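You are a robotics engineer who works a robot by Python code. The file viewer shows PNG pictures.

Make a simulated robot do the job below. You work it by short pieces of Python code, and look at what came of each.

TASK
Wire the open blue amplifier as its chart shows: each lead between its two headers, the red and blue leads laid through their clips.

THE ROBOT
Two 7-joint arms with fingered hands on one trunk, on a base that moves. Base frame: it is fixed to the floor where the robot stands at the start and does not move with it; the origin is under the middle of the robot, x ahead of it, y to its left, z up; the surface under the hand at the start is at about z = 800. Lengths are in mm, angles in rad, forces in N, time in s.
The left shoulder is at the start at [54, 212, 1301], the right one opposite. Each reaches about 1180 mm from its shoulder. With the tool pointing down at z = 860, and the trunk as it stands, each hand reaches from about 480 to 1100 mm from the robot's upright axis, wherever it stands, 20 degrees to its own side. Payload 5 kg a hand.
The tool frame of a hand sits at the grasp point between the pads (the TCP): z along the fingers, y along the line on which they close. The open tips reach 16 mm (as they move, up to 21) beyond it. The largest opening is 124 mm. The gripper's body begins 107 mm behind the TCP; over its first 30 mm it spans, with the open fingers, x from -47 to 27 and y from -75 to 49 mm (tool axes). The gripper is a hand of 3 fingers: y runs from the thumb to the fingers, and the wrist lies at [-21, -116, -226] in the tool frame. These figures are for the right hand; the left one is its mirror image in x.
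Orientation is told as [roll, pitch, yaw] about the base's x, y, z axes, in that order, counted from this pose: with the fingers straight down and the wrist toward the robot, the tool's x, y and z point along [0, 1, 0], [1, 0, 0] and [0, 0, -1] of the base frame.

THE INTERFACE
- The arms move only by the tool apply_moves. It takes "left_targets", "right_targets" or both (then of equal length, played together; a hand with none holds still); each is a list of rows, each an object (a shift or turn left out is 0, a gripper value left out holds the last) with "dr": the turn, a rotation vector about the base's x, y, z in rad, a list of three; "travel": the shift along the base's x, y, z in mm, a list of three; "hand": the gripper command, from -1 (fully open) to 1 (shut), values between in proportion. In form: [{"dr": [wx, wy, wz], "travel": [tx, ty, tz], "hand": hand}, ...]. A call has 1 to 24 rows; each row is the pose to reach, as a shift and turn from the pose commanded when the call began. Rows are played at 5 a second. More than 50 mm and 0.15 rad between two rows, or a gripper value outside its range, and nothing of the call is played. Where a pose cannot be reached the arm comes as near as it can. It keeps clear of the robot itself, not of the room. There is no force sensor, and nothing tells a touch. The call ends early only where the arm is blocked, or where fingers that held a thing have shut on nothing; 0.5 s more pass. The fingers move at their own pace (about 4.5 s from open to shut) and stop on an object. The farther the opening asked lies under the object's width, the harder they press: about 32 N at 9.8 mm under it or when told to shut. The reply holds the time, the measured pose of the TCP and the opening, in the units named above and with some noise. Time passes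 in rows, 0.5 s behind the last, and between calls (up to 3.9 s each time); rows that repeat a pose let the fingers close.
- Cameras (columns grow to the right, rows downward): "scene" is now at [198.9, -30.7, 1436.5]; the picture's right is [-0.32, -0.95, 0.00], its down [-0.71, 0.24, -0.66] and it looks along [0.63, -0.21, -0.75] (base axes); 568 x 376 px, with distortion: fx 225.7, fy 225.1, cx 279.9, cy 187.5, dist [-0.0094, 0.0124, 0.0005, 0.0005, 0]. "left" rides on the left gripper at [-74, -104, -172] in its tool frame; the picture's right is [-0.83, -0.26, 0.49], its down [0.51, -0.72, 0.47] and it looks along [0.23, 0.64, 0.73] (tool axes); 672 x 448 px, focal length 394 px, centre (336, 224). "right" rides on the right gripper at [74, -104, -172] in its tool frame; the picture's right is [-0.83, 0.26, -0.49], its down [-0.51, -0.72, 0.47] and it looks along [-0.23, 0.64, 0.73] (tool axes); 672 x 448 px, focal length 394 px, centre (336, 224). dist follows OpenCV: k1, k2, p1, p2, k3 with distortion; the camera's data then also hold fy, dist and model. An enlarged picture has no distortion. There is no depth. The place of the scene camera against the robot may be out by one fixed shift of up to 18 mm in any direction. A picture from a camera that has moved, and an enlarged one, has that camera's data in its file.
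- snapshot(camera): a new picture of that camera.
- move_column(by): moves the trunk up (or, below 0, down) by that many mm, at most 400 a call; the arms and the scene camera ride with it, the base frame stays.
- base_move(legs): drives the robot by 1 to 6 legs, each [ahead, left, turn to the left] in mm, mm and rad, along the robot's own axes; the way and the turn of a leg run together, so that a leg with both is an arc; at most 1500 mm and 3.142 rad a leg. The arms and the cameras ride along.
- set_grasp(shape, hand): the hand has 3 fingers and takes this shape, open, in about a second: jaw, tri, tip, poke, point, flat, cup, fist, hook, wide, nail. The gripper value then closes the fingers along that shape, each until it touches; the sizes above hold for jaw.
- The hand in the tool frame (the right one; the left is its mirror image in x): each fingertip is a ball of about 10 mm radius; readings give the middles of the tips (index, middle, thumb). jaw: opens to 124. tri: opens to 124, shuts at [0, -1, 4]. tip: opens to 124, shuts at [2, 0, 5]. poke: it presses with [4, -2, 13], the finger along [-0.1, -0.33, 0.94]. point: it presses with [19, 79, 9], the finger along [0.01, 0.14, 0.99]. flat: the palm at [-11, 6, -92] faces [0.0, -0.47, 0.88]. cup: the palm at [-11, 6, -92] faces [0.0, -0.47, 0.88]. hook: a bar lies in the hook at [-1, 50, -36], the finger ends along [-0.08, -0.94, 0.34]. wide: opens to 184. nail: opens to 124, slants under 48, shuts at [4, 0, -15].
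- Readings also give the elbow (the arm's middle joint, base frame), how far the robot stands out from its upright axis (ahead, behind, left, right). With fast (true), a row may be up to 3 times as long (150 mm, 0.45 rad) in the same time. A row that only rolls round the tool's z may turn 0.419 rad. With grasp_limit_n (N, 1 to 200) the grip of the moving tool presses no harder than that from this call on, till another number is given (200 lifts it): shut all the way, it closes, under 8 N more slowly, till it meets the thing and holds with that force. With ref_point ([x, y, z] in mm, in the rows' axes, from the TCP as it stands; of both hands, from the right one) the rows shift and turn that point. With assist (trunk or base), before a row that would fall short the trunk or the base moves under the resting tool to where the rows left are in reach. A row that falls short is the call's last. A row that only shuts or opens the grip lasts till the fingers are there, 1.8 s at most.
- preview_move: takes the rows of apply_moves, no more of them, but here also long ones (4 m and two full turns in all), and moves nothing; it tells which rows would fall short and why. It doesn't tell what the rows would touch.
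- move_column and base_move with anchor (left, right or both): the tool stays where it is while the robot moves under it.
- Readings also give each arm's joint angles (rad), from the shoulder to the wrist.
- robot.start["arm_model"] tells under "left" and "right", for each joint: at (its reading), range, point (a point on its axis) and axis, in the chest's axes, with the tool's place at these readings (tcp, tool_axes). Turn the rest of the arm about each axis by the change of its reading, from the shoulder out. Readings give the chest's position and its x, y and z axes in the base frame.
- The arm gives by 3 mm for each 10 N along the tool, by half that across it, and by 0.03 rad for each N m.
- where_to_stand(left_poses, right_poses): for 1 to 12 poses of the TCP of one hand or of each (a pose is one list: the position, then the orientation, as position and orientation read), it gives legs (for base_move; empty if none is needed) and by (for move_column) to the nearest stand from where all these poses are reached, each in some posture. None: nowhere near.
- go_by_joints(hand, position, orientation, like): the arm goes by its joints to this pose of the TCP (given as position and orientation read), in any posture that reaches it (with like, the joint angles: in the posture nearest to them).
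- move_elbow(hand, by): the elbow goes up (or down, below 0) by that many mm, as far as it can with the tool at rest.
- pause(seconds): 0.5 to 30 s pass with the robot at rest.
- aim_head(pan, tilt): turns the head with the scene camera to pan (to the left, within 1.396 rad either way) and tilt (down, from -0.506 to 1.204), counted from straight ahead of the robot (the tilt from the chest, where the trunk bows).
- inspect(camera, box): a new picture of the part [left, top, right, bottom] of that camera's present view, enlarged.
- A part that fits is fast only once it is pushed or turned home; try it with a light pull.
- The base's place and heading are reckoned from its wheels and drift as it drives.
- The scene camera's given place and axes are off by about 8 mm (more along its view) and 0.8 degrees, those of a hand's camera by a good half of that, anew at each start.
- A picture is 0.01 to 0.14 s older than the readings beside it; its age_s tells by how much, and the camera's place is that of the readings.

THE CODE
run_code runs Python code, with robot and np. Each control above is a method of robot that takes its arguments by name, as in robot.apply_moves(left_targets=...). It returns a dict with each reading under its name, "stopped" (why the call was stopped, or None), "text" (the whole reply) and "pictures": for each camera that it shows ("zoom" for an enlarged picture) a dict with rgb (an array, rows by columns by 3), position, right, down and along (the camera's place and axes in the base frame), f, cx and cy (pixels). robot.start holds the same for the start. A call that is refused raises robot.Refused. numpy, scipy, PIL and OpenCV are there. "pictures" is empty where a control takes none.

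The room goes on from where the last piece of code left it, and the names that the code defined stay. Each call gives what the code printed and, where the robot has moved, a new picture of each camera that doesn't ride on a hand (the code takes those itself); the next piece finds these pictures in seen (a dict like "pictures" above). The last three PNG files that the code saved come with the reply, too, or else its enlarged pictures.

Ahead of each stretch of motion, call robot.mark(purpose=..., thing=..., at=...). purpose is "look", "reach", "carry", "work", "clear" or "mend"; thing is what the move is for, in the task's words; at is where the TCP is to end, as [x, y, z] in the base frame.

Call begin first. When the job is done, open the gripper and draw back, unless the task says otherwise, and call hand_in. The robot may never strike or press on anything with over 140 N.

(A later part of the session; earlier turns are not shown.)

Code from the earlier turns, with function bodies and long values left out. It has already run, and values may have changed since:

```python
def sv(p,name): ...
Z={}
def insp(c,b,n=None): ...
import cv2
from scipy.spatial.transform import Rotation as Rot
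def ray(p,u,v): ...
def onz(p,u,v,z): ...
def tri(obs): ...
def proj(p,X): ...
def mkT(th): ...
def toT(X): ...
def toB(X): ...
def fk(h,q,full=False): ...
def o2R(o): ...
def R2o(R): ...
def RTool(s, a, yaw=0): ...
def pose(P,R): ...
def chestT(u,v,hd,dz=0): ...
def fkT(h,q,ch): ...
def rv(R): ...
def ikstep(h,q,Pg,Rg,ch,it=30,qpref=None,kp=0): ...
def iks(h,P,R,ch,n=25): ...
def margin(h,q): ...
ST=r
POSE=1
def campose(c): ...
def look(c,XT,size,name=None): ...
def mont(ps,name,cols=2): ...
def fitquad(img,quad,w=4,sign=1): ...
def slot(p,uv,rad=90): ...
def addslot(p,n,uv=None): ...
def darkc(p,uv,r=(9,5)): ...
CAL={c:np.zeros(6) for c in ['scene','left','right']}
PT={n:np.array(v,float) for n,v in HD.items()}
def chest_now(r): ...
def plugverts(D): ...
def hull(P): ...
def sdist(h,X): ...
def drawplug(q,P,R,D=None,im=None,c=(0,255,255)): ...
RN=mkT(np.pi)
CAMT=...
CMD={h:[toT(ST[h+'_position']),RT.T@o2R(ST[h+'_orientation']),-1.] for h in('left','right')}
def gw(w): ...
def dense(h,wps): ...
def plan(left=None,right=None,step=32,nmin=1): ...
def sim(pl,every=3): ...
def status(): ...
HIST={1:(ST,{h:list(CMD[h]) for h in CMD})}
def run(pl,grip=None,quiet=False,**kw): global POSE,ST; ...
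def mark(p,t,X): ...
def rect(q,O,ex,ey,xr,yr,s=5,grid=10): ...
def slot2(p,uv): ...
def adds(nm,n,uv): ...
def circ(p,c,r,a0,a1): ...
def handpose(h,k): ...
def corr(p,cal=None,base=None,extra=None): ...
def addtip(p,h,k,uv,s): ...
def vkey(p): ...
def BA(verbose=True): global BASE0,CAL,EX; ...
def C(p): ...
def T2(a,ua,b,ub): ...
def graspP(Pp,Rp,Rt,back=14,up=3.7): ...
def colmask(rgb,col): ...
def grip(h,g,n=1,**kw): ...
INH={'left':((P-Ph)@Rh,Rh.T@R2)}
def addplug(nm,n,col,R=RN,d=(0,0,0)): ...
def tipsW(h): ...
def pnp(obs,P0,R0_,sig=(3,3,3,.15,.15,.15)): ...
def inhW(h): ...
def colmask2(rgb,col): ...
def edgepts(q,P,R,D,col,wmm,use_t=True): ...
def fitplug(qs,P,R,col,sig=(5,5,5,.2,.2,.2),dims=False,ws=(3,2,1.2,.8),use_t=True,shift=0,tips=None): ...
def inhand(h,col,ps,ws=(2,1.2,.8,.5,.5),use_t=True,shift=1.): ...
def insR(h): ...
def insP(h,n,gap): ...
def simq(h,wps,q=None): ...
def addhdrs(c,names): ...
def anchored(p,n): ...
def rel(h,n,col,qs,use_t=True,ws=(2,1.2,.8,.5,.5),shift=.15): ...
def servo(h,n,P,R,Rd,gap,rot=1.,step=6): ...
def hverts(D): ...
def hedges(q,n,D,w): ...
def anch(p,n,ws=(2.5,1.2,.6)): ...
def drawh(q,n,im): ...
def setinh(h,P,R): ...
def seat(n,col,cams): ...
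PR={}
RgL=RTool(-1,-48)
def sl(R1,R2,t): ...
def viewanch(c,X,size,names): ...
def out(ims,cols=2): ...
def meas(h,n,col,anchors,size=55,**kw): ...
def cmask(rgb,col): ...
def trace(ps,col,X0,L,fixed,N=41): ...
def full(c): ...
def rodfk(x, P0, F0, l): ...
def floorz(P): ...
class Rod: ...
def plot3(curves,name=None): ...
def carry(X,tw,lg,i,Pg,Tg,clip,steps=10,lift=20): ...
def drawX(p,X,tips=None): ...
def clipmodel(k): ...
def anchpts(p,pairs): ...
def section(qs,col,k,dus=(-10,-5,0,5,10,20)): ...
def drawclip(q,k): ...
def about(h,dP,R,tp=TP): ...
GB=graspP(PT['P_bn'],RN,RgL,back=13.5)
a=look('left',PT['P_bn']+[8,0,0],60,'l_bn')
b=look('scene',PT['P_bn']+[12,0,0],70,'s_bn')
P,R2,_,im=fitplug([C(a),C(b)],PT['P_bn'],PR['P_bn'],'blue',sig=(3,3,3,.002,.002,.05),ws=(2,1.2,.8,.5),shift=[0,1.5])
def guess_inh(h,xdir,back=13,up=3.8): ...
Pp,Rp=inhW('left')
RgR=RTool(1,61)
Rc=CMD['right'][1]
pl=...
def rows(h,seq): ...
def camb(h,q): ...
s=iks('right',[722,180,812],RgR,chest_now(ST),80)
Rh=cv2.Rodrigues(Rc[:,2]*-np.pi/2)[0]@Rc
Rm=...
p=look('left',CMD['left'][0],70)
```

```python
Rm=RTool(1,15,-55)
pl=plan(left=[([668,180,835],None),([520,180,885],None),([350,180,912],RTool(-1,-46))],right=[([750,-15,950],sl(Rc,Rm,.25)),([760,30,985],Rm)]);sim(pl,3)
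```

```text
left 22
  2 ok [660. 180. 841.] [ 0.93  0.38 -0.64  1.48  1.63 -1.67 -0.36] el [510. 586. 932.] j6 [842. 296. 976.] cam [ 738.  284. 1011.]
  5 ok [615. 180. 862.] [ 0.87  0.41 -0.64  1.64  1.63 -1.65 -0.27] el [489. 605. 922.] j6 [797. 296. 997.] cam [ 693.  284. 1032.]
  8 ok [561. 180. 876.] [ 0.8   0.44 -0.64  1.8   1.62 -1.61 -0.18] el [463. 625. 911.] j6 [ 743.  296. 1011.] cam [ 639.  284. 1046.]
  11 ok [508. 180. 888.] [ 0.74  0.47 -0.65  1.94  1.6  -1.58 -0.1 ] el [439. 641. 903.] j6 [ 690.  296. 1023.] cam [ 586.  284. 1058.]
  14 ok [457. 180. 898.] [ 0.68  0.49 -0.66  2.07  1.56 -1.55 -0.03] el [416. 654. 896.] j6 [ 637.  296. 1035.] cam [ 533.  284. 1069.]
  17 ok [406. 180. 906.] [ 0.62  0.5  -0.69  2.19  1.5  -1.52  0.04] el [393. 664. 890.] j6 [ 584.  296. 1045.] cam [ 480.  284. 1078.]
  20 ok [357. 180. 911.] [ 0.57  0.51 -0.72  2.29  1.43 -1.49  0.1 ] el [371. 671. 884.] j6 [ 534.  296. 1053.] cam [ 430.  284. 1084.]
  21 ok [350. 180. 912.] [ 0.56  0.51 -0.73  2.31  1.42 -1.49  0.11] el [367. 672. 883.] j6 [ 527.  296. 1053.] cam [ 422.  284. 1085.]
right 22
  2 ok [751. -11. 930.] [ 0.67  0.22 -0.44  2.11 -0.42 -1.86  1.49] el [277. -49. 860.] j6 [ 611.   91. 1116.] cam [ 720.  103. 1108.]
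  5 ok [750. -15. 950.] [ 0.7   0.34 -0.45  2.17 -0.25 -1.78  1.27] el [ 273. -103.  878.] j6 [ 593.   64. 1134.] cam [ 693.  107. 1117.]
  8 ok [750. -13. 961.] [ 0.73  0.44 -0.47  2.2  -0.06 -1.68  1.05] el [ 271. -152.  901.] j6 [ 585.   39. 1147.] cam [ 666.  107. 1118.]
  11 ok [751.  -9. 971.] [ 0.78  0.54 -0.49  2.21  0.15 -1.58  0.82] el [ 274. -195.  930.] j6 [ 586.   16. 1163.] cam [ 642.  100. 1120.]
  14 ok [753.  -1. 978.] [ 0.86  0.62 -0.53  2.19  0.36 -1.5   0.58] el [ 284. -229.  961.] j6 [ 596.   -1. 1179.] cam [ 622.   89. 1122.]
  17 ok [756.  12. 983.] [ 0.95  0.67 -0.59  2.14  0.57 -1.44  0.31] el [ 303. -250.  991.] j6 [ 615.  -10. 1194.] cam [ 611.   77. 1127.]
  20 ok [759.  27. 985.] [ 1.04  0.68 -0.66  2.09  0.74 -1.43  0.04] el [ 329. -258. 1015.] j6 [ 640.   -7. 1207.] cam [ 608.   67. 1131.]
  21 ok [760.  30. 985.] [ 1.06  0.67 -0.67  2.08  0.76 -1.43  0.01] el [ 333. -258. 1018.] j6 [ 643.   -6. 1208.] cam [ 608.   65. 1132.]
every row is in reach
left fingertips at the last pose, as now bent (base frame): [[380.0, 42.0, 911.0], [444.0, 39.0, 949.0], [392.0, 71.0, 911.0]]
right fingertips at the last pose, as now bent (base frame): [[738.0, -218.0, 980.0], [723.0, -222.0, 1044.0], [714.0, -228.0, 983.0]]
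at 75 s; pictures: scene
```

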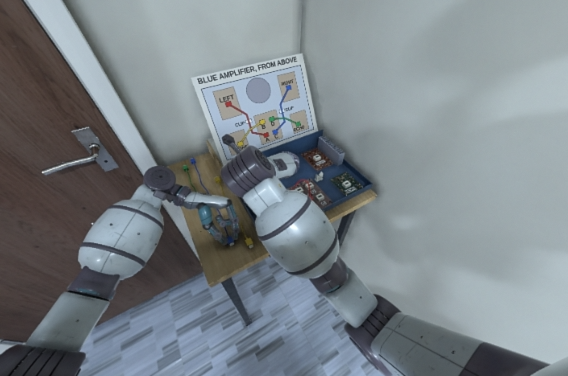

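```python
Rm=RTool(1,18,-68)
pl=plan(left=[([668,180,835],None),([520,180,885],None),([350,180,912],RTool(-1,-46))],right=[([750,-10,950],sl(Rc,Rm,.25)),([760,45,980],Rm)])
mark('reach','far plug of the blue lead',[725,182,812])
run(pl,grip=dict(right=gw(31)))
def elbow(h,by):
    global ST,POSE
    ST=robot.move_elbow(hand=h,by=by);POSE+=1;HIST[POSE]=(ST,{h:list(CMD[h]) for h in CMD});print(ST['stopped']);status()
elbow('right',-(toT(ST['right_elbow'])[2]-868))
out([look('scene',[730,182,806],130,'s_bf'),look('scene',[600,180,850],450),full('right'),full('left')])
```

```text
left P [349.6 179.5 912.9] err [-0.4 -0.5  0.9] [-5.  4.  2.] w 12.1 q [ 0.56  0.51 -0.72  2.31  1.42 -1.49  0.1 ] el [366. 671. 886.] j6 [ 528.  297. 1053.] tips [-2.6, 14.3, 5.1] [-2.3, -17.8, 2.7]
right P [760.9  43.3 982.2] err [ 0.9 -1.7  2.2] [-3. -0. -4.] w 31.6 q [ 1.04  0.57 -0.7   2.11  0.5  -1.59  0.2 ] el [ 355. -222.  991.] j6 [ 635.   49. 1202.] tips [0.5, 24.7, 4.3] [0.4, -26.5, 2.4]
t 79.8 chest [ 155.  284. 1307.] POSE 46
None
left P [348.6 179.4 913.6] err [-1.4 -0.6  1.6] [4. 1. 3.] w 12.1 q [ 0.56  0.51 -0.72  2.3   1.42 -1.5   0.11] el [363. 671. 880.] j6 [ 527.  296. 1053.] tips [-2.6, 14.3, 5.1] [-2.3, -17.8, 2.7]
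right P [760.7  43.  981.9] err [ 0.7 -2.   1.9] [-0. -2. -6.] w 31.6 q [ 0.77  0.04 -0.22  2.11  0.1  -1.78 -0.4 ] el [338.  12. 873.] j6 [ 634.   48. 1201.] tips [0.5, 24.7, 4.3] [0.4, -26.5, 2.4]
t 81.9 chest [ 154.  284. 1308.] POSE 47
at 82 s; pictures: scene, o26.png
```

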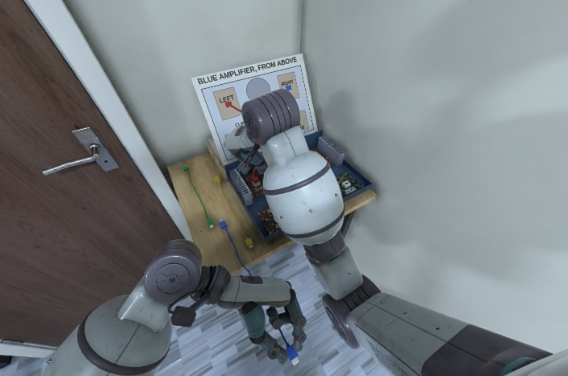

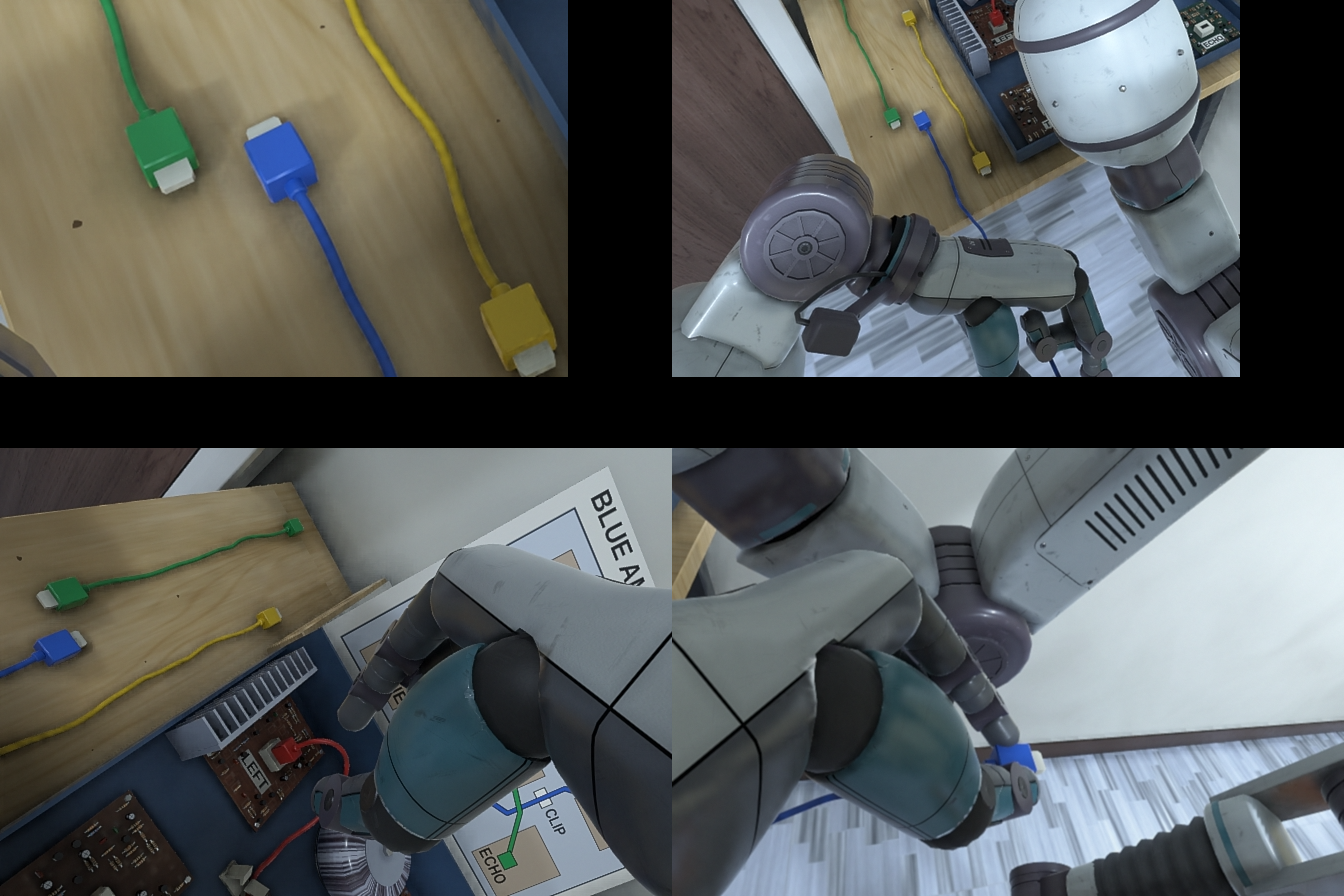

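```python
c=Z['s_bf'];d=look('right',[745,185,807],60,'r_bf');X=onz(C(c),278,153,814)
P,Rf,_,im=fitplug([C(c),C(d)],[X[0]+10,X[1],807],np.eye(3),'blue',sig=(3,3,.3,.002,.002,.1),ws=(3,2,1.2,.8,.6),shift=[.5,2]);print(Rf[:,0]);PT['P_bf']=P
ims=im+seat('LEFT','red',['right'])
yw=np.degrees(np.arctan2(Rf[1,0],Rf[0,0]));RgR=RTool(1,61,yw*.7)
G=graspP(P-[15,0,0],Rf,RgR,back=15.5);print(G)
pl=plan(left=[([335,186,912],None)],right=[([735,120,945],sl(CMD['right'][1],RgR,.65)),(G+[-8,-5,45],RgR)]);sim(pl,3);out(ims)
```

```text
fit n [142, 33, 123, 45] rms 0.71 P [749.56 182.12 806.93] [ 0.  -0.3 -2.1 -0.6] 
[ 1.     0.028 -0.004]
anch right [2.07 0.8 ] 110 0.04
fit n [132, 0] rms 0.58 P [832.37  16.25 831.35] [0. 0.] 
SEAT LEFT right [0.02 0.03 0.43] [-2.7  1.4 -1.6]
[715.573 181.617 812.633]
left 14
  2 ok [347. 181. 912.] [ 0.55  0.51 -0.72  2.31  1.42 -1.49  0.1 ] el [363. 673. 883.] j6 [ 524.  297. 1053.] cam [ 420.  285. 1085.]
  5 ok [344. 183. 912.] [ 0.55  0.51 -0.72  2.32  1.41 -1.49  0.11] el [361. 675. 883.] j6 [ 521.  298. 1053.] cam [ 416.  287. 1085.]
  8 ok [340. 184. 912.] [ 0.54  0.51 -0.72  2.32  1.41 -1.49  0.11] el [358. 677. 883.] j6 [ 517.  300. 1053.] cam [ 412.  288. 1085.]
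  11 ok [336. 185. 912.] [ 0.53  0.52 -0.72  2.33  1.4  -1.49  0.11] el [356. 679. 883.] j6 [ 513.  301. 1053.] cam [ 409.  289. 1085.]
  13 ok [335. 186. 912.] [ 0.53  0.52 -0.73  2.34  1.4  -1.49  0.11] el [355. 679. 883.] j6 [ 512.  302. 1053.] cam [ 407.  290. 1085.]
right 14
  2 ok [756.  62. 977.] [ 0.7   0.1  -0.26  2.17  0.2  -1.64 -0.55] el [305.  -5. 862.] j6 [ 606.   53. 1182.] cam [ 585.  115. 1094.]
  5 ok [747.  90. 964.] [ 0.61  0.2  -0.31  2.23  0.33 -1.41 -0.76] el [253. -38. 851.] j6 [ 571.   55. 1145.] cam [ 550.  103. 1048.]
  8 ok [734. 122. 944.] [ 0.53  0.31 -0.37  2.25  0.49 -1.17 -1.01] el [204. -82. 853.] j6 [ 546.   54. 1100.] cam [530.  85. 996.]
  11 ok [716. 160. 888.] [ 0.46  0.46 -0.49  2.19  0.66 -0.86 -1.34] el [ 158. -133.  868.] j6 [ 528.   55. 1023.] cam [523.  72. 915.]
  13 ok [708. 177. 858.] [ 0.46  0.52 -0.57  2.14  0.75 -0.73 -1.5 ] el [ 149. -156.  880.] j6 [523.  57. 986.] cam [523.  69. 876.]
every row is in reach
left fingertips at the last pose, as now bent (base frame): [[367.0, 52.0, 911.0], [435.0, 47.0, 953.0], [380.0, 83.0, 912.0]]
right fingertips at the last pose, as now bent (base frame): [[738.0, -45.0, 855.0], [684.0, -57.0, 897.0], [720.0, -94.0, 857.0]]
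at 82 s; pictures: scene, o27.png
```

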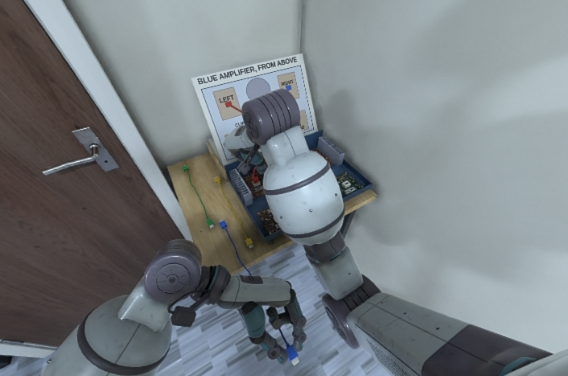

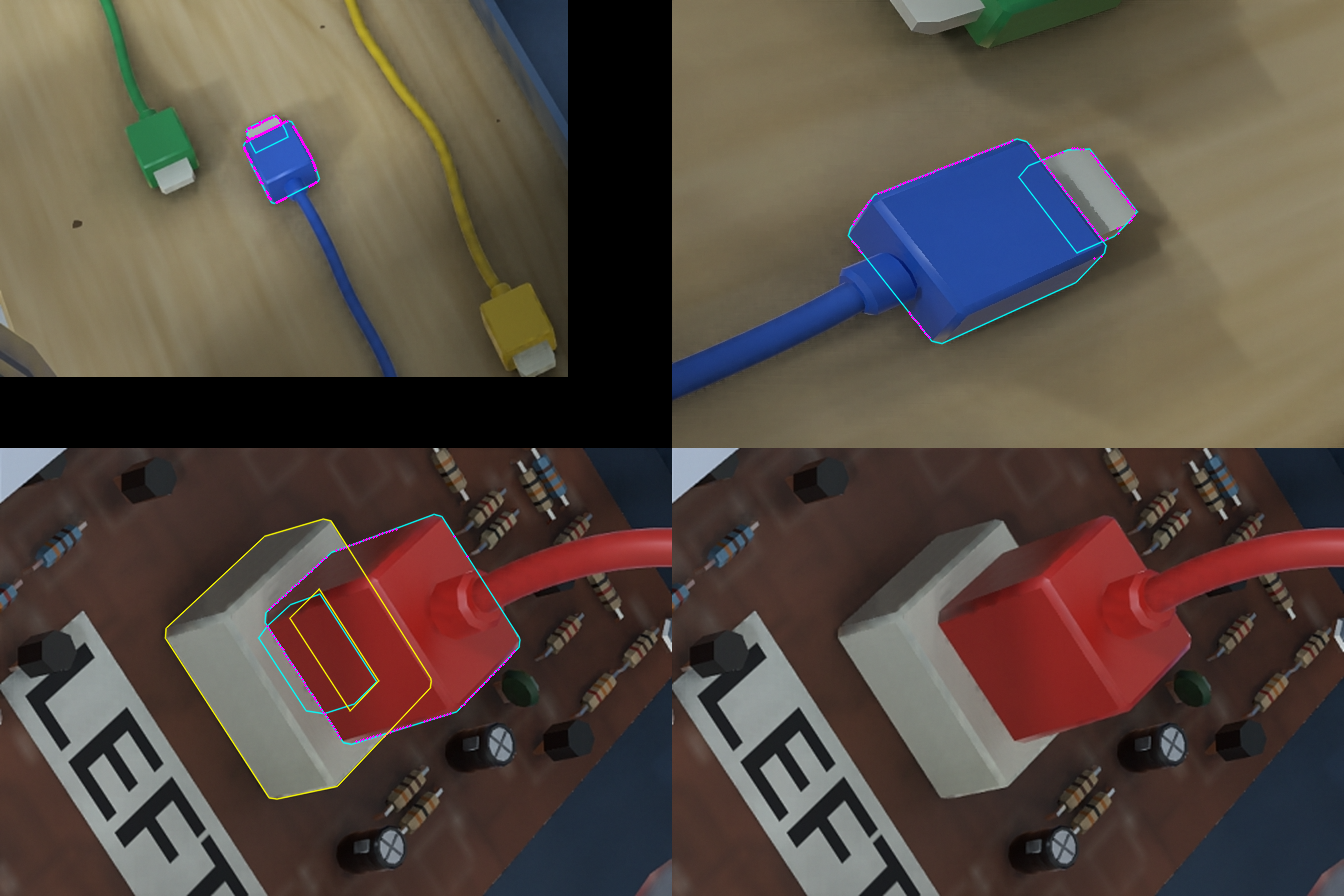

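```python
G=graspP(P,Rf,RgR,back=15.5)+[0,1,0]
pl=plan(right=[([745,120,945],sl(CMD['right'][1],RgR,.65)),(G+[-8,-4,45],RgR),(G+[-1,0,7],RgR)])
run(pl)
a=look('right',PT['P_bf']-[10,0,0],55);b=look('scene',PT['P_bf']-[10,0,0],80)
P,R2,_,im=fitplug([C(a)],PT['P_bf'],Rf,'blue',sig=(2,2,2,.002,.002,.01),ws=(3,2,1.2,.8,.5),use_t=False);print([(t-P).round(1) for t in tipsW('right')],[(t-PT['P_bf']).round(1) for t in tipsW('right')])
out(im+[drawX(a,[P],tipsW('right')),b,full('right')])
```

```text
left P [348.5 179.4 913.5] err [-1.5 -0.6  1.5] [4. 1. 3.] w 12.1 q [ 0.56  0.51 -0.72  2.31  1.42 -1.5   0.11] el [366. 669. 883.] j6 [ 527.  295. 1054.] tips [-2.6, 14.3, 5.1] [-2.3, -17.8, 2.7]
right P [730.  183.3 820.9] err [0.4 0.7 1.3] [ 2. -2. -9.] w 31.6 q [ 0.56  0.58 -0.73  2.04  0.7  -0.58 -1.38] el [ 183. -187.  897.] j6 [544.  65. 949.] tips [0.5, 24.7, 4.3] [0.5, -26.0, 2.7]
t 85.6 chest [ 155.  284. 1308.] POSE 48
fit n [34, 0] rms 0.64 P [749.89 181.78 805.76] [ 0. -0.] 
[array([-16.8,  25.9,  12.3]), array([-17.6, -24.8,  12.9])] [array([-16.5,  25.6,  11.1]), array([-17.3, -25.1,  11.8])]
at 86 s; pictures: scene, o28.png
```

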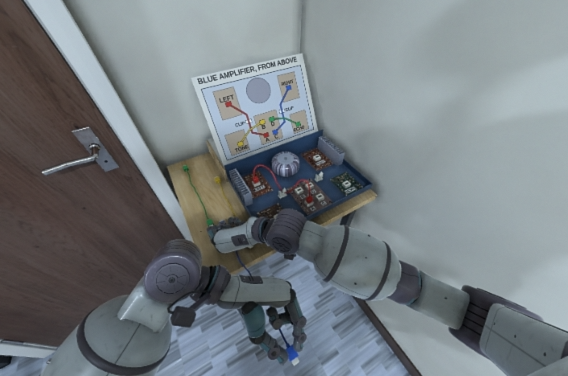

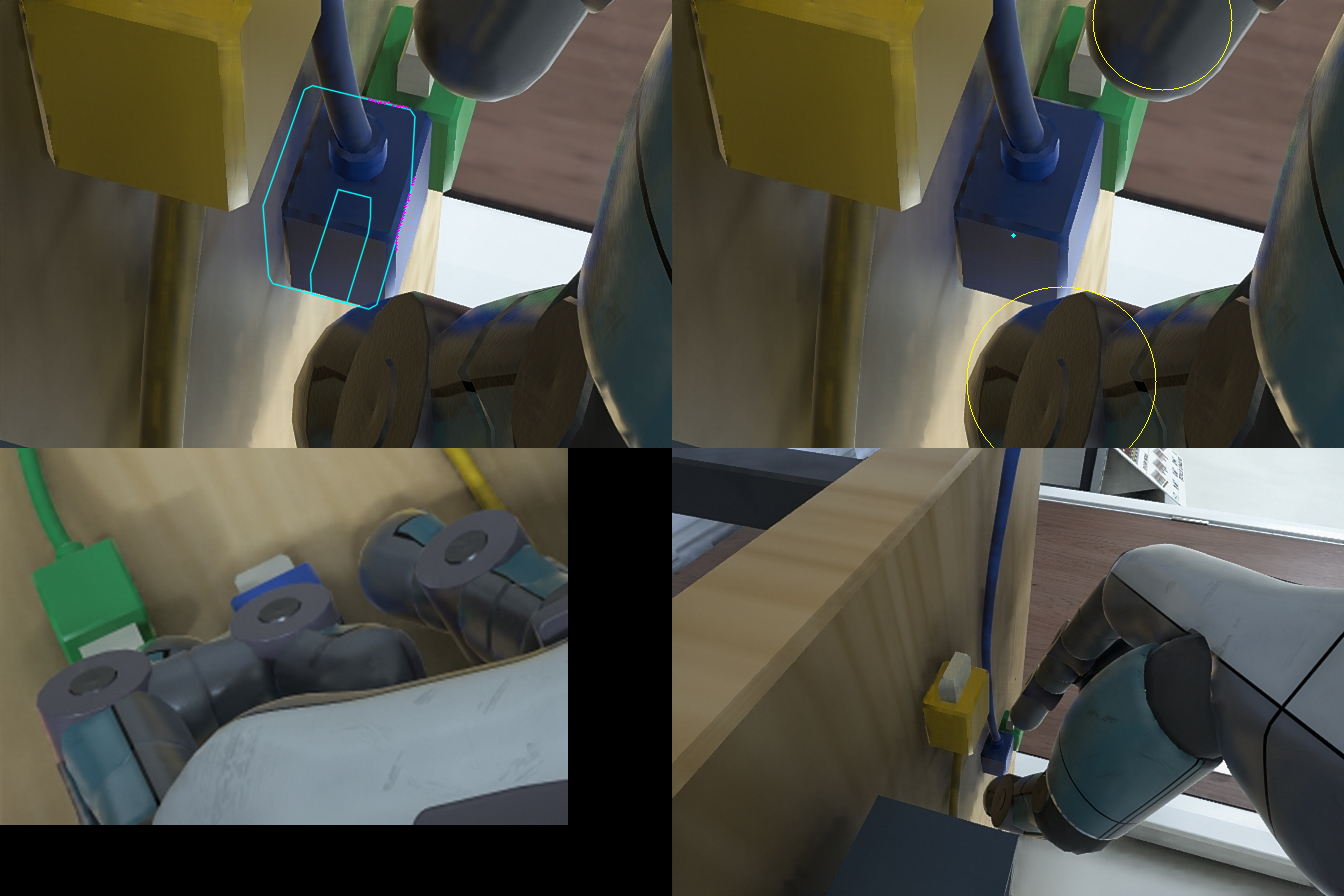

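```python
q=C(a)
P,R2=pnp([(q,(-19.6,-8.7,6.7),(390,240)),(q,(-19.6,-8.7,-6.7),(283,213)),(q,(-19.6,8.7,6.7),(429,117)),(q,(-.4,-8.7,-6.7),(293,285))],PT['P_bf'],Rf,sig=(1,1,3,.005,.005,.01));print(P)
def atdepth(q,uv,X): o,d=ray(q,*uv);return o+d*((X-o)@d)
ti,tt=tipsW('right');print(atdepth(q,(485,28),ti)-P,atdepth(q,(387,393),tt)-P)
```

```text
pnp res [ 1.6  0.7 -0.2 -0.   1.  -1.1 -2.6  0.2]
[750.684 182.335 807.91 ]
[-16.974  24.448   9.693] [-17.902 -26.516  10.782]
at 86 s; pictures: none, as the robot has not moved
```

```python
run(plan(right=[(CMD['right'][0]+[2,0.3,-7.2],None)],step=4))
grip('right',1.0,2)
a=look('right',PT['P_bf']-[10,0,0],45)
mark('carry','blue lead to the RIGHT header',PT['RIGHT']+[0,0,20])
if ST['right_width']>6: run(plan(right=[(CMD['right'][0]+[-8,-2,30],None)],step=15))
guess_inh('right',[1,0,0],15);Pp,Rp=inhW('right');b=look('right',Pp-10*Rp[:,0],45);c=look('left',Pp-10*Rp[:,0],55);d=look('scene',Pp-10*Rp[:,0],55)
out([a,b,drawplug(corr(b,CAL),Pp,Rp),d])
```

```text
left P [348.6 179.7 913.5] err [-1.4 -0.3  1.5] [4. 1. 3.] w 12.1 q [ 0.56  0.51 -0.72  2.31  1.42 -1.5   0.11] el [366. 669. 883.] j6 [ 527.  296. 1054.] tips [-2.6, 14.3, 5.1] [-2.3, -17.8, 2.7]
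right P [731.8 183.4 814.7] err [0.2 0.5 2.3] [ 1. -1. -9.] w 31.6 q [ 0.57  0.58 -0.74  2.02  0.7  -0.56 -1.39] el [ 183. -185.  899.] j6 [547.  64. 941.] tips [0.5, 24.7, 4.3] [0.5, -26.0, 2.7]
t 86.3 chest [ 155.  284. 1308.] POSE 49
left P [348.2 179.7 913.1] err [-1.8 -0.3  1.1] [4. 1. 3.] w 12.1 q [ 0.56  0.51 -0.72  2.31  1.42 -1.5   0.11] el [365. 672. 884.] j6 [ 527.  296. 1054.] tips [-2.6, 14.3, 5.1] [-2.3, -17.8, 2.7]
right P [731.2 183.7 814.9] err [-0.4  0.8  2.5] [ 3. -2. -7.] w 14.2 q [ 0.56  0.58 -0.74  2.02  0.7  -0.56 -1.39] el [ 183. -186.  903.] j6 [546.  64. 941.] tips [3.6, 14.9, 5.0] [-2.6, -16.0, 2.5]
t 88.2 chest [ 155.  284. 1308.] POSE 50
left P [348.7 179.5 913.8] err [-1.3 -0.5  1.8] [4. 0. 3.] w 12.1 q [ 0.56  0.51 -0.72  2.3   1.42 -1.5   0.11] el [365. 669. 884.] j6 [ 527.  295. 1054.] tips [-2.6, 14.3, 5.1] [-2.3, -17.8, 2.7]
right P [723.7 179.9 843.8] err [ 0.1 -1.   1.4] [ 1. -1. -8.] w 14.9 q [ 0.56  0.59 -0.71  2.08  0.69 -0.62 -1.36] el [ 179. -188.  905.] j6 [539.  60. 971.] tips [3.6, 14.9, 5.0] [0.6, -17.3, 2.1]
t 89.6 chest [ 154.  283. 1308.] POSE 51
out of view left [-886.633  546.063]
at 90 s; pictures: scene, o29.png
```

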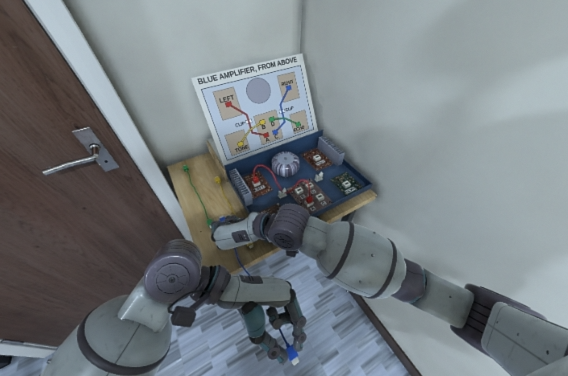

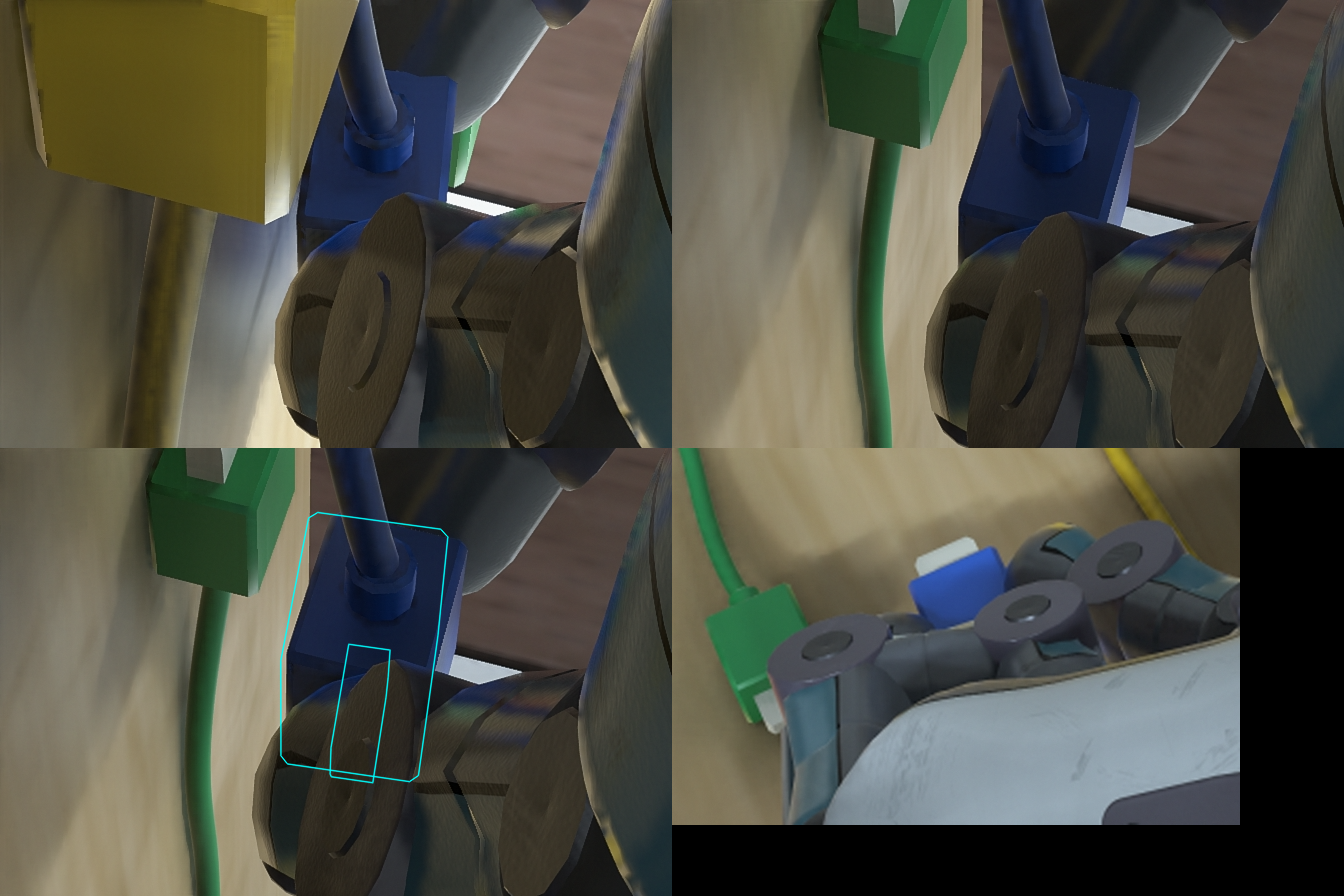

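```python
q=corr(b,CAL);qs_=C(d)
P,R2=pnp([(q,(-19.6,8.7,-6.7),(335,67)),(q,(-19.6,8.7,6.7),(464,96)),(q,(-19.6,-8.7,-6.7),(288,203)),(q,(-.4,8.7,6.7),(459,188))],Pp,Rp,sig=(3,3,3,.1,.1,.1));setinh('right',P,R2)
def inhand(h,col,ps,ws=(2,1.2,.8,.5,.5),use_t=True,shift=1.5,tips=False):
    Pp,Rp=inhW(h);Ph,Rh=handpose(h,POSE)
    P,R,_,im=fitplug([corr(ps[0],CAL)]+[C(p) for p in ps[1:]],Pp,Rp,col,sig=(2,2,2,.1,.1,.1),ws=ws,use_t=use_t,shift=[0]+[shift]*(len(ps)-1),tips=tipsW(h) if tips else None)
    INH[h]=((P-Ph)@Rh,Rh.T@R);print(h,'inh',INH[h][0].round(2),'axis',INH[h][1][:,0],'wide',INH[h][1][:,1],[((t-P)@R).round(1) for t in tipsW(h)]);return im
ims=inhand('right','blue',[b,d],ws=(3,2,1.2,.8,.5,.5))
Pp,Rp=inhW('left');ims+=inhand('left','blue',[look('left',Pp-8*Rp[:,0],45),look('scene',Pp-8*Rp[:,0],55)],ws=(3,2,1.2,.8,.5,.5));out(ims)
RR=insR('right');HR=insP('right','RIGHT',24);print(RR,HR)
Rc=CMD['right'][1];Rm=RTool(1,25,-90)
pl=plan(left=[([430,250,1010],RTool(-1,-42)),([590,260,1050],RTool(-1,-20)),([690,190,1040],RTool(-1,10)),([715,90,1000],RTool(-1,30)),([715,50,965],RTool(-1,35))],
 right=[([745,130,960],sl(Rc,Rm,.25)),([770,-30,1040],Rm),([800,-170,1010],sl(Rm,RR,.75)),(HR+[-8,8,60],RR),(HR,RR)]);sim(pl,3)
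print([round(np.linalg.norm(a[0]-b[0])) for a,b in zip(pl['left'],pl['right'])])
```

```text
pnp res [ 1.1 -1.8 -0.3 -1.5 -0.4  2.  -0.4  1.3]
fit n [48, 0, 0, 0] rms 0.36 P [746.27 182.73 834.93] [0. 0. 0. 0.] 
right inh [-3.53  2.02 23.82] axis [-0.411 -0.048  0.91 ] wide [-0.03   0.999  0.039] [array([-20.7,  11.9,   1.1]), array([-20.5, -20.3,   5.4])]
fit n [56, 42, 41, 96] rms 0.59 P [330.49 180.07 905.23] [ 0.  -0.   1.3  0.9] 
left inh [-6.45 -0.6  19.03] axis [-0.662 -0.03   0.749] wide [-0.009  0.999  0.032] [array([-13.4,  14.4,   6.5]), array([-14.5, -17.7,   7.4])]
[[ 0.911  0.003  0.412]
 [ 0.023 -0.999 -0.043]
 [ 0.411  0.048 -0.91 ]] [ 822.479 -250.694  878.016]
left 34
  2 ok [368. 208. 948.] [ 0.59  0.56 -0.65  2.36  1.5  -1.53  0.13] el [384. 690. 900.] j6 [ 542.  324. 1093.] cam [ 437.  312. 1122.]
  5 ok [401. 239. 989.] [ 0.66  0.6  -0.56  2.38  1.62 -1.57  0.15] el [412. 706. 922.] j6 [ 571.  355. 1139.] cam [ 465.  343. 1165.]
  8 ok [ 441.  252. 1015.] [ 0.74  0.62 -0.51  2.35  1.68 -1.61  0.14] el [442. 707. 940.] j6 [ 603.  367. 1174.] cam [ 495.  356. 1195.]
  11 ok [ 499.  257. 1035.] [ 0.85  0.62 -0.48  2.3   1.67 -1.65  0.08] el [480. 701. 962.] j6 [ 637.  372. 1214.] cam [ 528.  361. 1220.]
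  14 ok [ 560.  260. 1048.] [ 0.94  0.62 -0.47  2.22  1.62 -1.68 -0.01] el [510. 694. 983.] j6 [ 673.  375. 1244.] cam [ 564.  364. 1235.]
  17 ok [ 609.  257. 1050.] [ 1.    0.62 -0.48  2.19  1.52 -1.68 -0.12] el [527. 689. 997.] j6 [ 689.  373. 1262.] cam [ 583.  361. 1235.]
  20 ok [ 652.  234. 1047.] [ 1.05  0.59 -0.53  2.17  1.36 -1.65 -0.21] el [ 544.  673. 1004.] j6 [ 689.  350. 1270.] cam [ 590.  338. 1224.]
  23 ok [ 684.  199. 1042.] [ 1.09  0.55 -0.61  2.17  1.16 -1.59 -0.28] el [ 556.  650. 1005.] j6 [ 678.  315. 1268.] cam [ 590.  303. 1203.]
  26 ok [ 704.  155. 1030.] [ 1.1   0.49 -0.71  2.18  0.94 -1.52 -0.32] el [563. 622. 998.] j6 [ 655.  271. 1251.] cam [ 581.  259. 1171.]
  29 ok [ 715.   98. 1004.] [ 1.09  0.42 -0.84  2.15  0.67 -1.44 -0.34] el [561. 586. 982.] j6 [ 626.  214. 1213.] cam [ 568.  202. 1121.]
  32 ok [715.  56. 971.] [ 1.06  0.36 -0.93  2.11  0.48 -1.36 -0.35] el [549. 560. 963.] j6 [ 606.  171. 1169.] cam [ 557.  160. 1071.]
  33 ok [715.  50. 965.] [ 1.06  0.35 -0.95  2.1   0.45 -1.35 -0.35] el [547. 556. 961.] j6 [ 603.  166. 1162.] cam [ 556.  154. 1063.]
right 34
  2 ok [737. 152. 921.] [ 0.55  0.47 -0.54  2.21  0.52 -0.89 -1.09] el [ 193. -147.  879.] j6 [ 539.   65. 1056.] cam [536.  85. 947.]
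  5 ok [749. 112. 976.] [ 0.59  0.32 -0.43  2.27  0.31 -1.19 -0.83] el [229. -89. 860.] j6 [ 546.   72. 1124.] cam [ 539.  104. 1019.]
  8 ok [ 756.   69. 1007.] [ 0.66  0.2  -0.36  2.27  0.13 -1.44 -0.64] el [275. -43. 859.] j6 [ 564.   74. 1174.] cam [ 559.  118. 1073.]
  11 ok [ 762.   25. 1029.] [ 0.75  0.11 -0.3   2.22 -0.04 -1.67 -0.48] el [327. -11. 872.] j6 [ 595.   69. 1216.] cam [ 595.  123. 1120.]
  14 ok [ 768.  -17. 1039.] [ 0.85  0.04 -0.23  2.12 -0.19 -1.84 -0.34] el [374.   7. 894.] j6 [ 638.   53. 1246.] cam [ 647.  115. 1156.]
  17 ok [ 775.  -55. 1039.] [ 0.87  0.   -0.15  2.07 -0.31 -1.84 -0.16] el [383.  22. 898.] j6 [ 654.   26. 1248.] cam [ 687.   92. 1167.]
  20 ok [ 782.  -89. 1034.] [ 0.85 -0.05 -0.06  2.06 -0.42 -1.76  0.06] el [380.  43. 894.] j6 [ 657.    1. 1237.] cam [ 718.   64. 1170.]
  23 ok [ 790. -123. 1026.] [ 0.84 -0.1   0.03  2.02 -0.53 -1.69  0.3 ] el [381.  65. 893.] j6 [ 664.  -22. 1223.] cam [ 749.   27. 1173.]
  26 ok [ 798. -162. 1013.] [ 0.85 -0.15  0.13  1.97 -0.62 -1.62  0.55] el [388.  85. 898.] j6 [ 676.  -51. 1206.] cam [ 777.  -23. 1174.]
  29 ok [ 809. -222.  971.] [ 0.86 -0.17  0.26  1.87 -0.68 -1.51  0.82] el [392.  91. 900.] j6 [ 692. -102. 1163.] cam [ 801. -100. 1147.]
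  32 ok [ 821. -250.  893.] [ 0.82 -0.18  0.33  1.74 -0.69 -1.37  1.02] el [376.  96. 891.] j6 [ 708. -125. 1084.] cam [ 817. -137. 1075.]
  33 ok [ 822. -251.  878.] [ 0.81 -0.18  0.33  1.72 -0.69 -1.34  1.04] el [372.  97. 888.] j6 [ 710. -126. 1069.] cam [ 819. -138. 1060.]
every row is in reach
left fingertips at the last pose, as now bent (base frame): [[687.0, -204.0, 959.0], [663.0, -178.0, 1030.0], [697.0, -172.0, 961.0]]
right fingertips at the last pose, as now bent (base frame): [[693.0, -524.0, 876.0], [657.0, -490.0, 939.0], [701.0, -493.0, 876.0]]
[378, 376, 374, 373, 372, 371, 369, 367, 364, 360, 355, 351, 348, 346, 346, 348, 352, 354, 353, 351, 348, 345, 342, 339, 338, 336, 331, 328, 330, 335, 339, 335, 333, 331]
at 90 s; pictures: scene, o30.png
```

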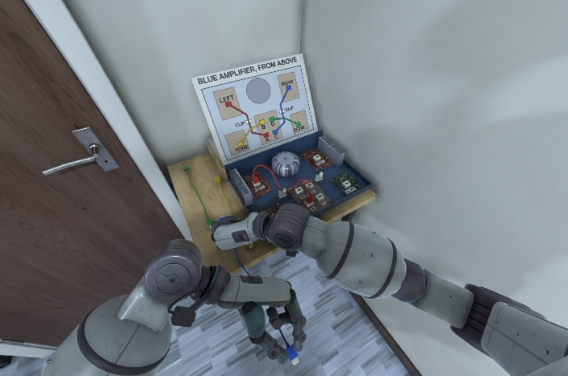

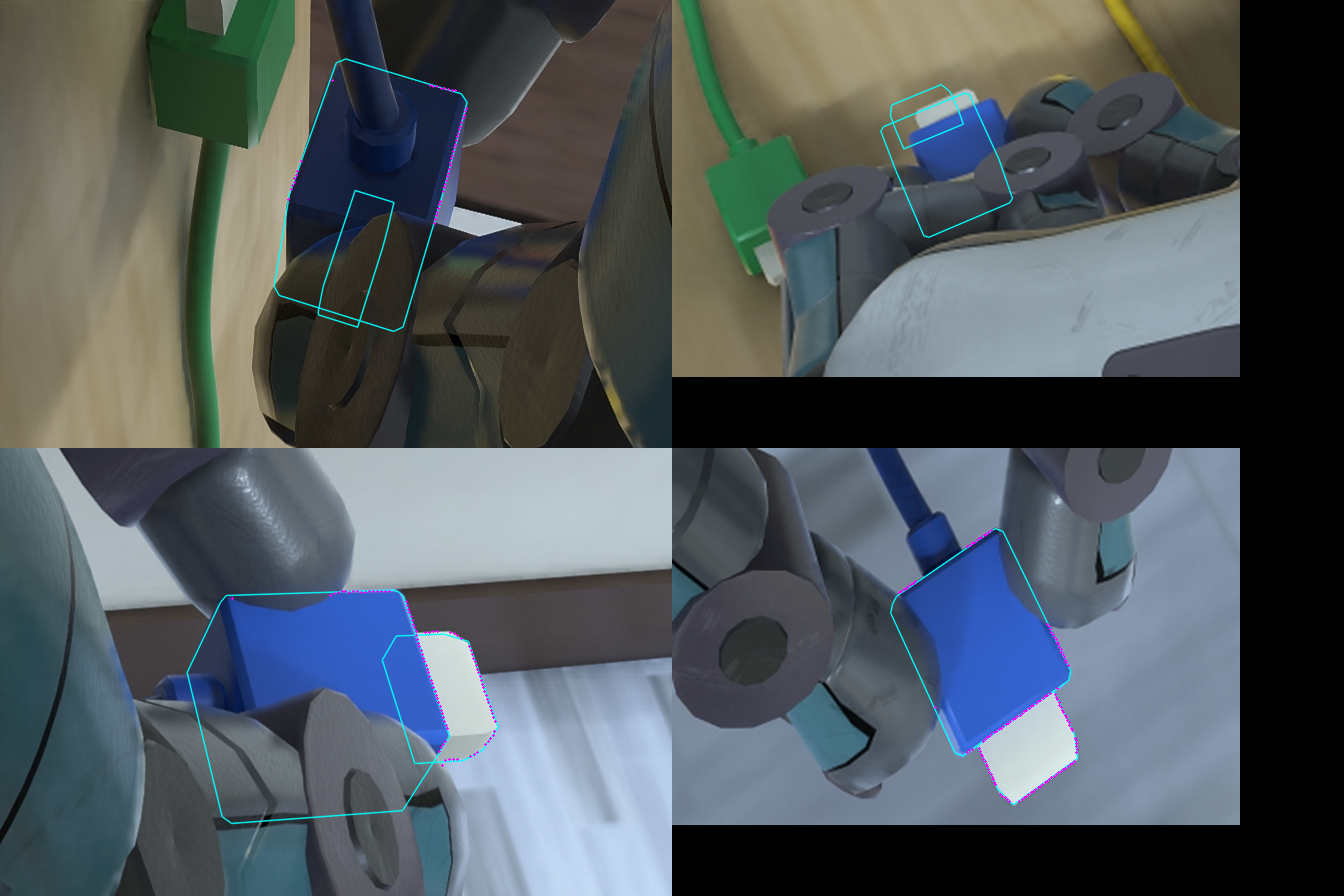

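```python
_cm2=colmask2
def colmask2(rgb,col):
    if col=='blue':
        g=cv2.GaussianBlur(rgb,(0,0),1.0);H=cv2.cvtColor(g,cv2.COLOR_RGB2HSV)[...,0]*2.;g=g.astype(float);return (g[...,2]-g[...,0]>12)&(H>221)&(H<262)&(g[...,2]>1.22*g[...,0])
    return _cm2(rgb,col)
guess_inh('right',[1,0,0],15);Pp,Rp=inhW('right')
P,R2=pnp([(q,(-19.6,8.7,-6.7),(335,67)),(q,(-19.6,8.7,6.7),(464,96)),(q,(-19.6,-8.7,-6.7),(288,203)),(q,(-.4,8.7,6.7),(459,188)),(qs_,(-.4,8.7,6.7),(238,134)),(qs_,(-.4,-8.7,6.7),(321,98))],Pp,Rp,sig=(3,3,3,.1,.1,.1));setinh('right',P,R2)
out(inhand('right','blue',[b,d],ws=(1.5,1,.6,.5,.4))+[b,d])
```

```text
pnp res [ 0.3 -2.7  1.1 -2.1 -1.   3.  -0.5  3.3 -1.5  1.5 -0.5  0.8]
fit n [75, 0, 66, 34] rms 0.73 P [740.16 178.57 837.22] [-0.   0.   0.5  0.6] 
right inh [-2.55 -2.06 17.31] axis [-0.479 -0.041  0.877] wide [-0.005  0.999  0.044] [array([-14.4,  16.4,   0.8]), array([-14.2, -15.9,   4.3])]
at 90 s; pictures: o31.png
```

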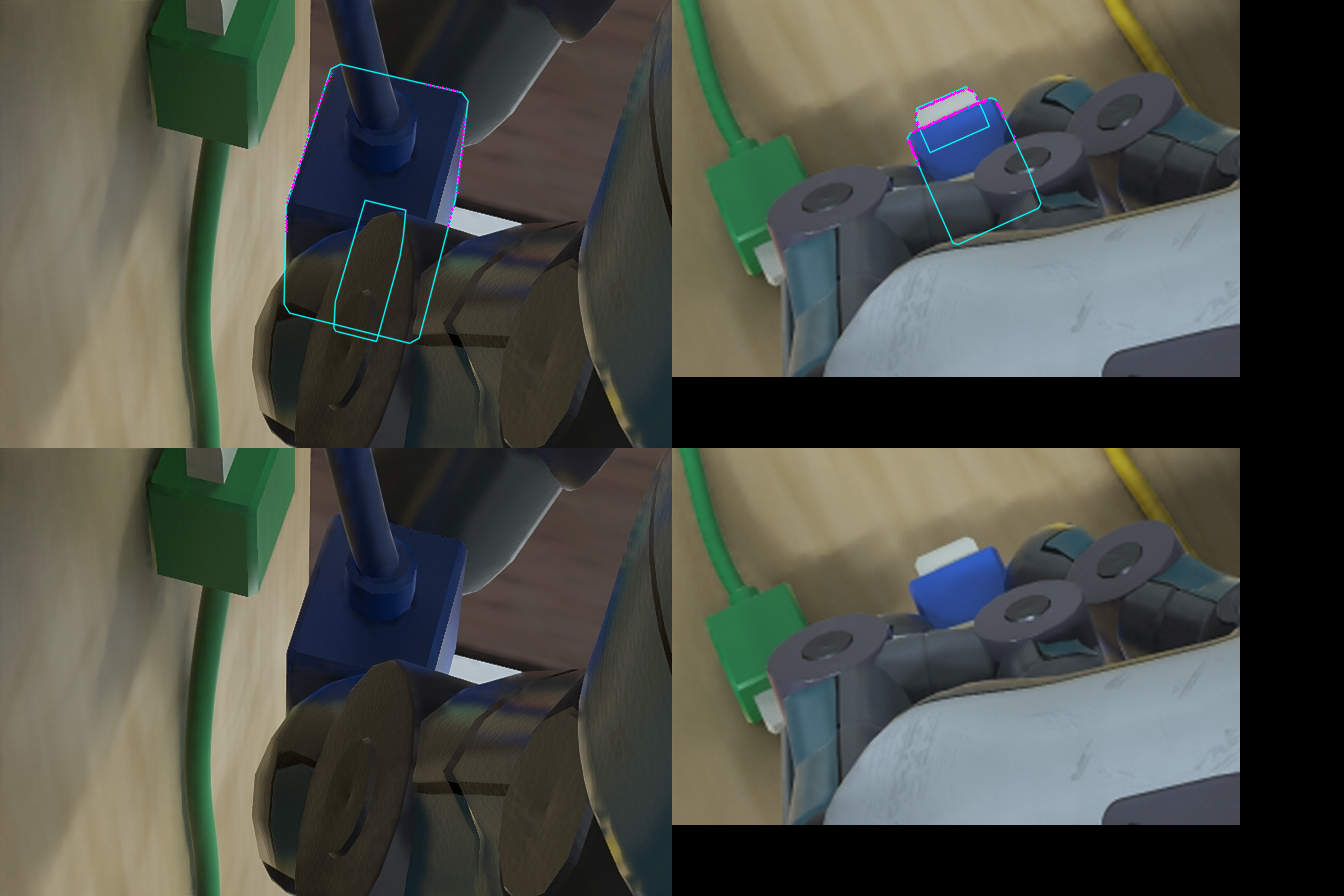

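```python
RR=insR('right');HR=insP('right','RIGHT',45)+[-18,6,0];print(RR,HR)
pl=plan(left=[([435,245,1010],RTool(-1,-42)),([595,245,1050],RTool(-1,-20)),([690,180,1040],RTool(-1,10)),([718,90,1000],RTool(-1,30)),([720,55,955],RTool(-1,35))],
 right=[([740,130,960],sl(Rc,Rm,.25)),([770,-30,1040],Rm),([795,-170,1010],sl(Rm,RR,.75)),(HR+[-3,8,45],RR),(HR,RR)]);sim(pl,40)
run(pl)
Pr,Rr=inhW('right')
out([look('right',(Pr+PT['RIGHT'])/2,80),look('left',(Pr+PT['RIGHT'])/2,100),full('right'),full('left'),look('scene',(Pr+PT['RIGHT'])/2,100),look('scene',[760,-100,880],330)])
```

```text
[[ 0.878 -0.025  0.478]
 [-0.002 -0.999 -0.048]
 [ 0.479  0.041 -0.877]] [ 804.994 -249.035  892.474]
left 34
  33 ok [720.  55. 955.] [ 1.05  0.37 -0.95  2.09  0.45 -1.32 -0.36] el [544. 565. 960.] j6 [ 608.  171. 1152.] cam [ 561.  159. 1053.]
right 34
  33 ok [ 805. -249.  892.] [ 0.78 -0.21  0.36  1.8  -0.67 -1.31  1.05] el [360. 114. 883.] j6 [ 681. -122. 1075.] cam [ 790. -137. 1074.]
every row is in reach
left fingertips at the last pose, as now bent (base frame): [[693.0, -201.0, 949.0], [669.0, -174.0, 1020.0], [703.0, -169.0, 951.0]]
right fingertips at the last pose, as now bent (base frame): [[677.0, -517.0, 891.0], [637.0, -480.0, 950.0], [686.0, -486.0, 890.0]]
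left P [718.8  55.2 953.9] err [-1.2  0.2 -1.1] [-3. -2.  3.] w 12.2 q [ 1.05  0.37 -0.95  2.09  0.45 -1.32 -0.35] el [546. 566. 961.] j6 [ 606.  170. 1152.] tips [-2.6, 14.3, 5.1] [-2.3, -17.8, 2.7]
right P [ 803.7 -248.8  893.1] err [-1.3  0.3  0.6] [ 4. -0.  3.] w 15.7 q [ 0.71  0.23 -0.04  1.8  -0.37 -1.56  1.46] el [289. -71. 870.] j6 [ 680. -123. 1078.] tips [3.6, 14.9, 5.0] [-0.1, -16.5, 3.2]
t 98.0 chest [ 153.  283. 1309.] POSE 53
at 98 s; pictures: scene, o32.png
```

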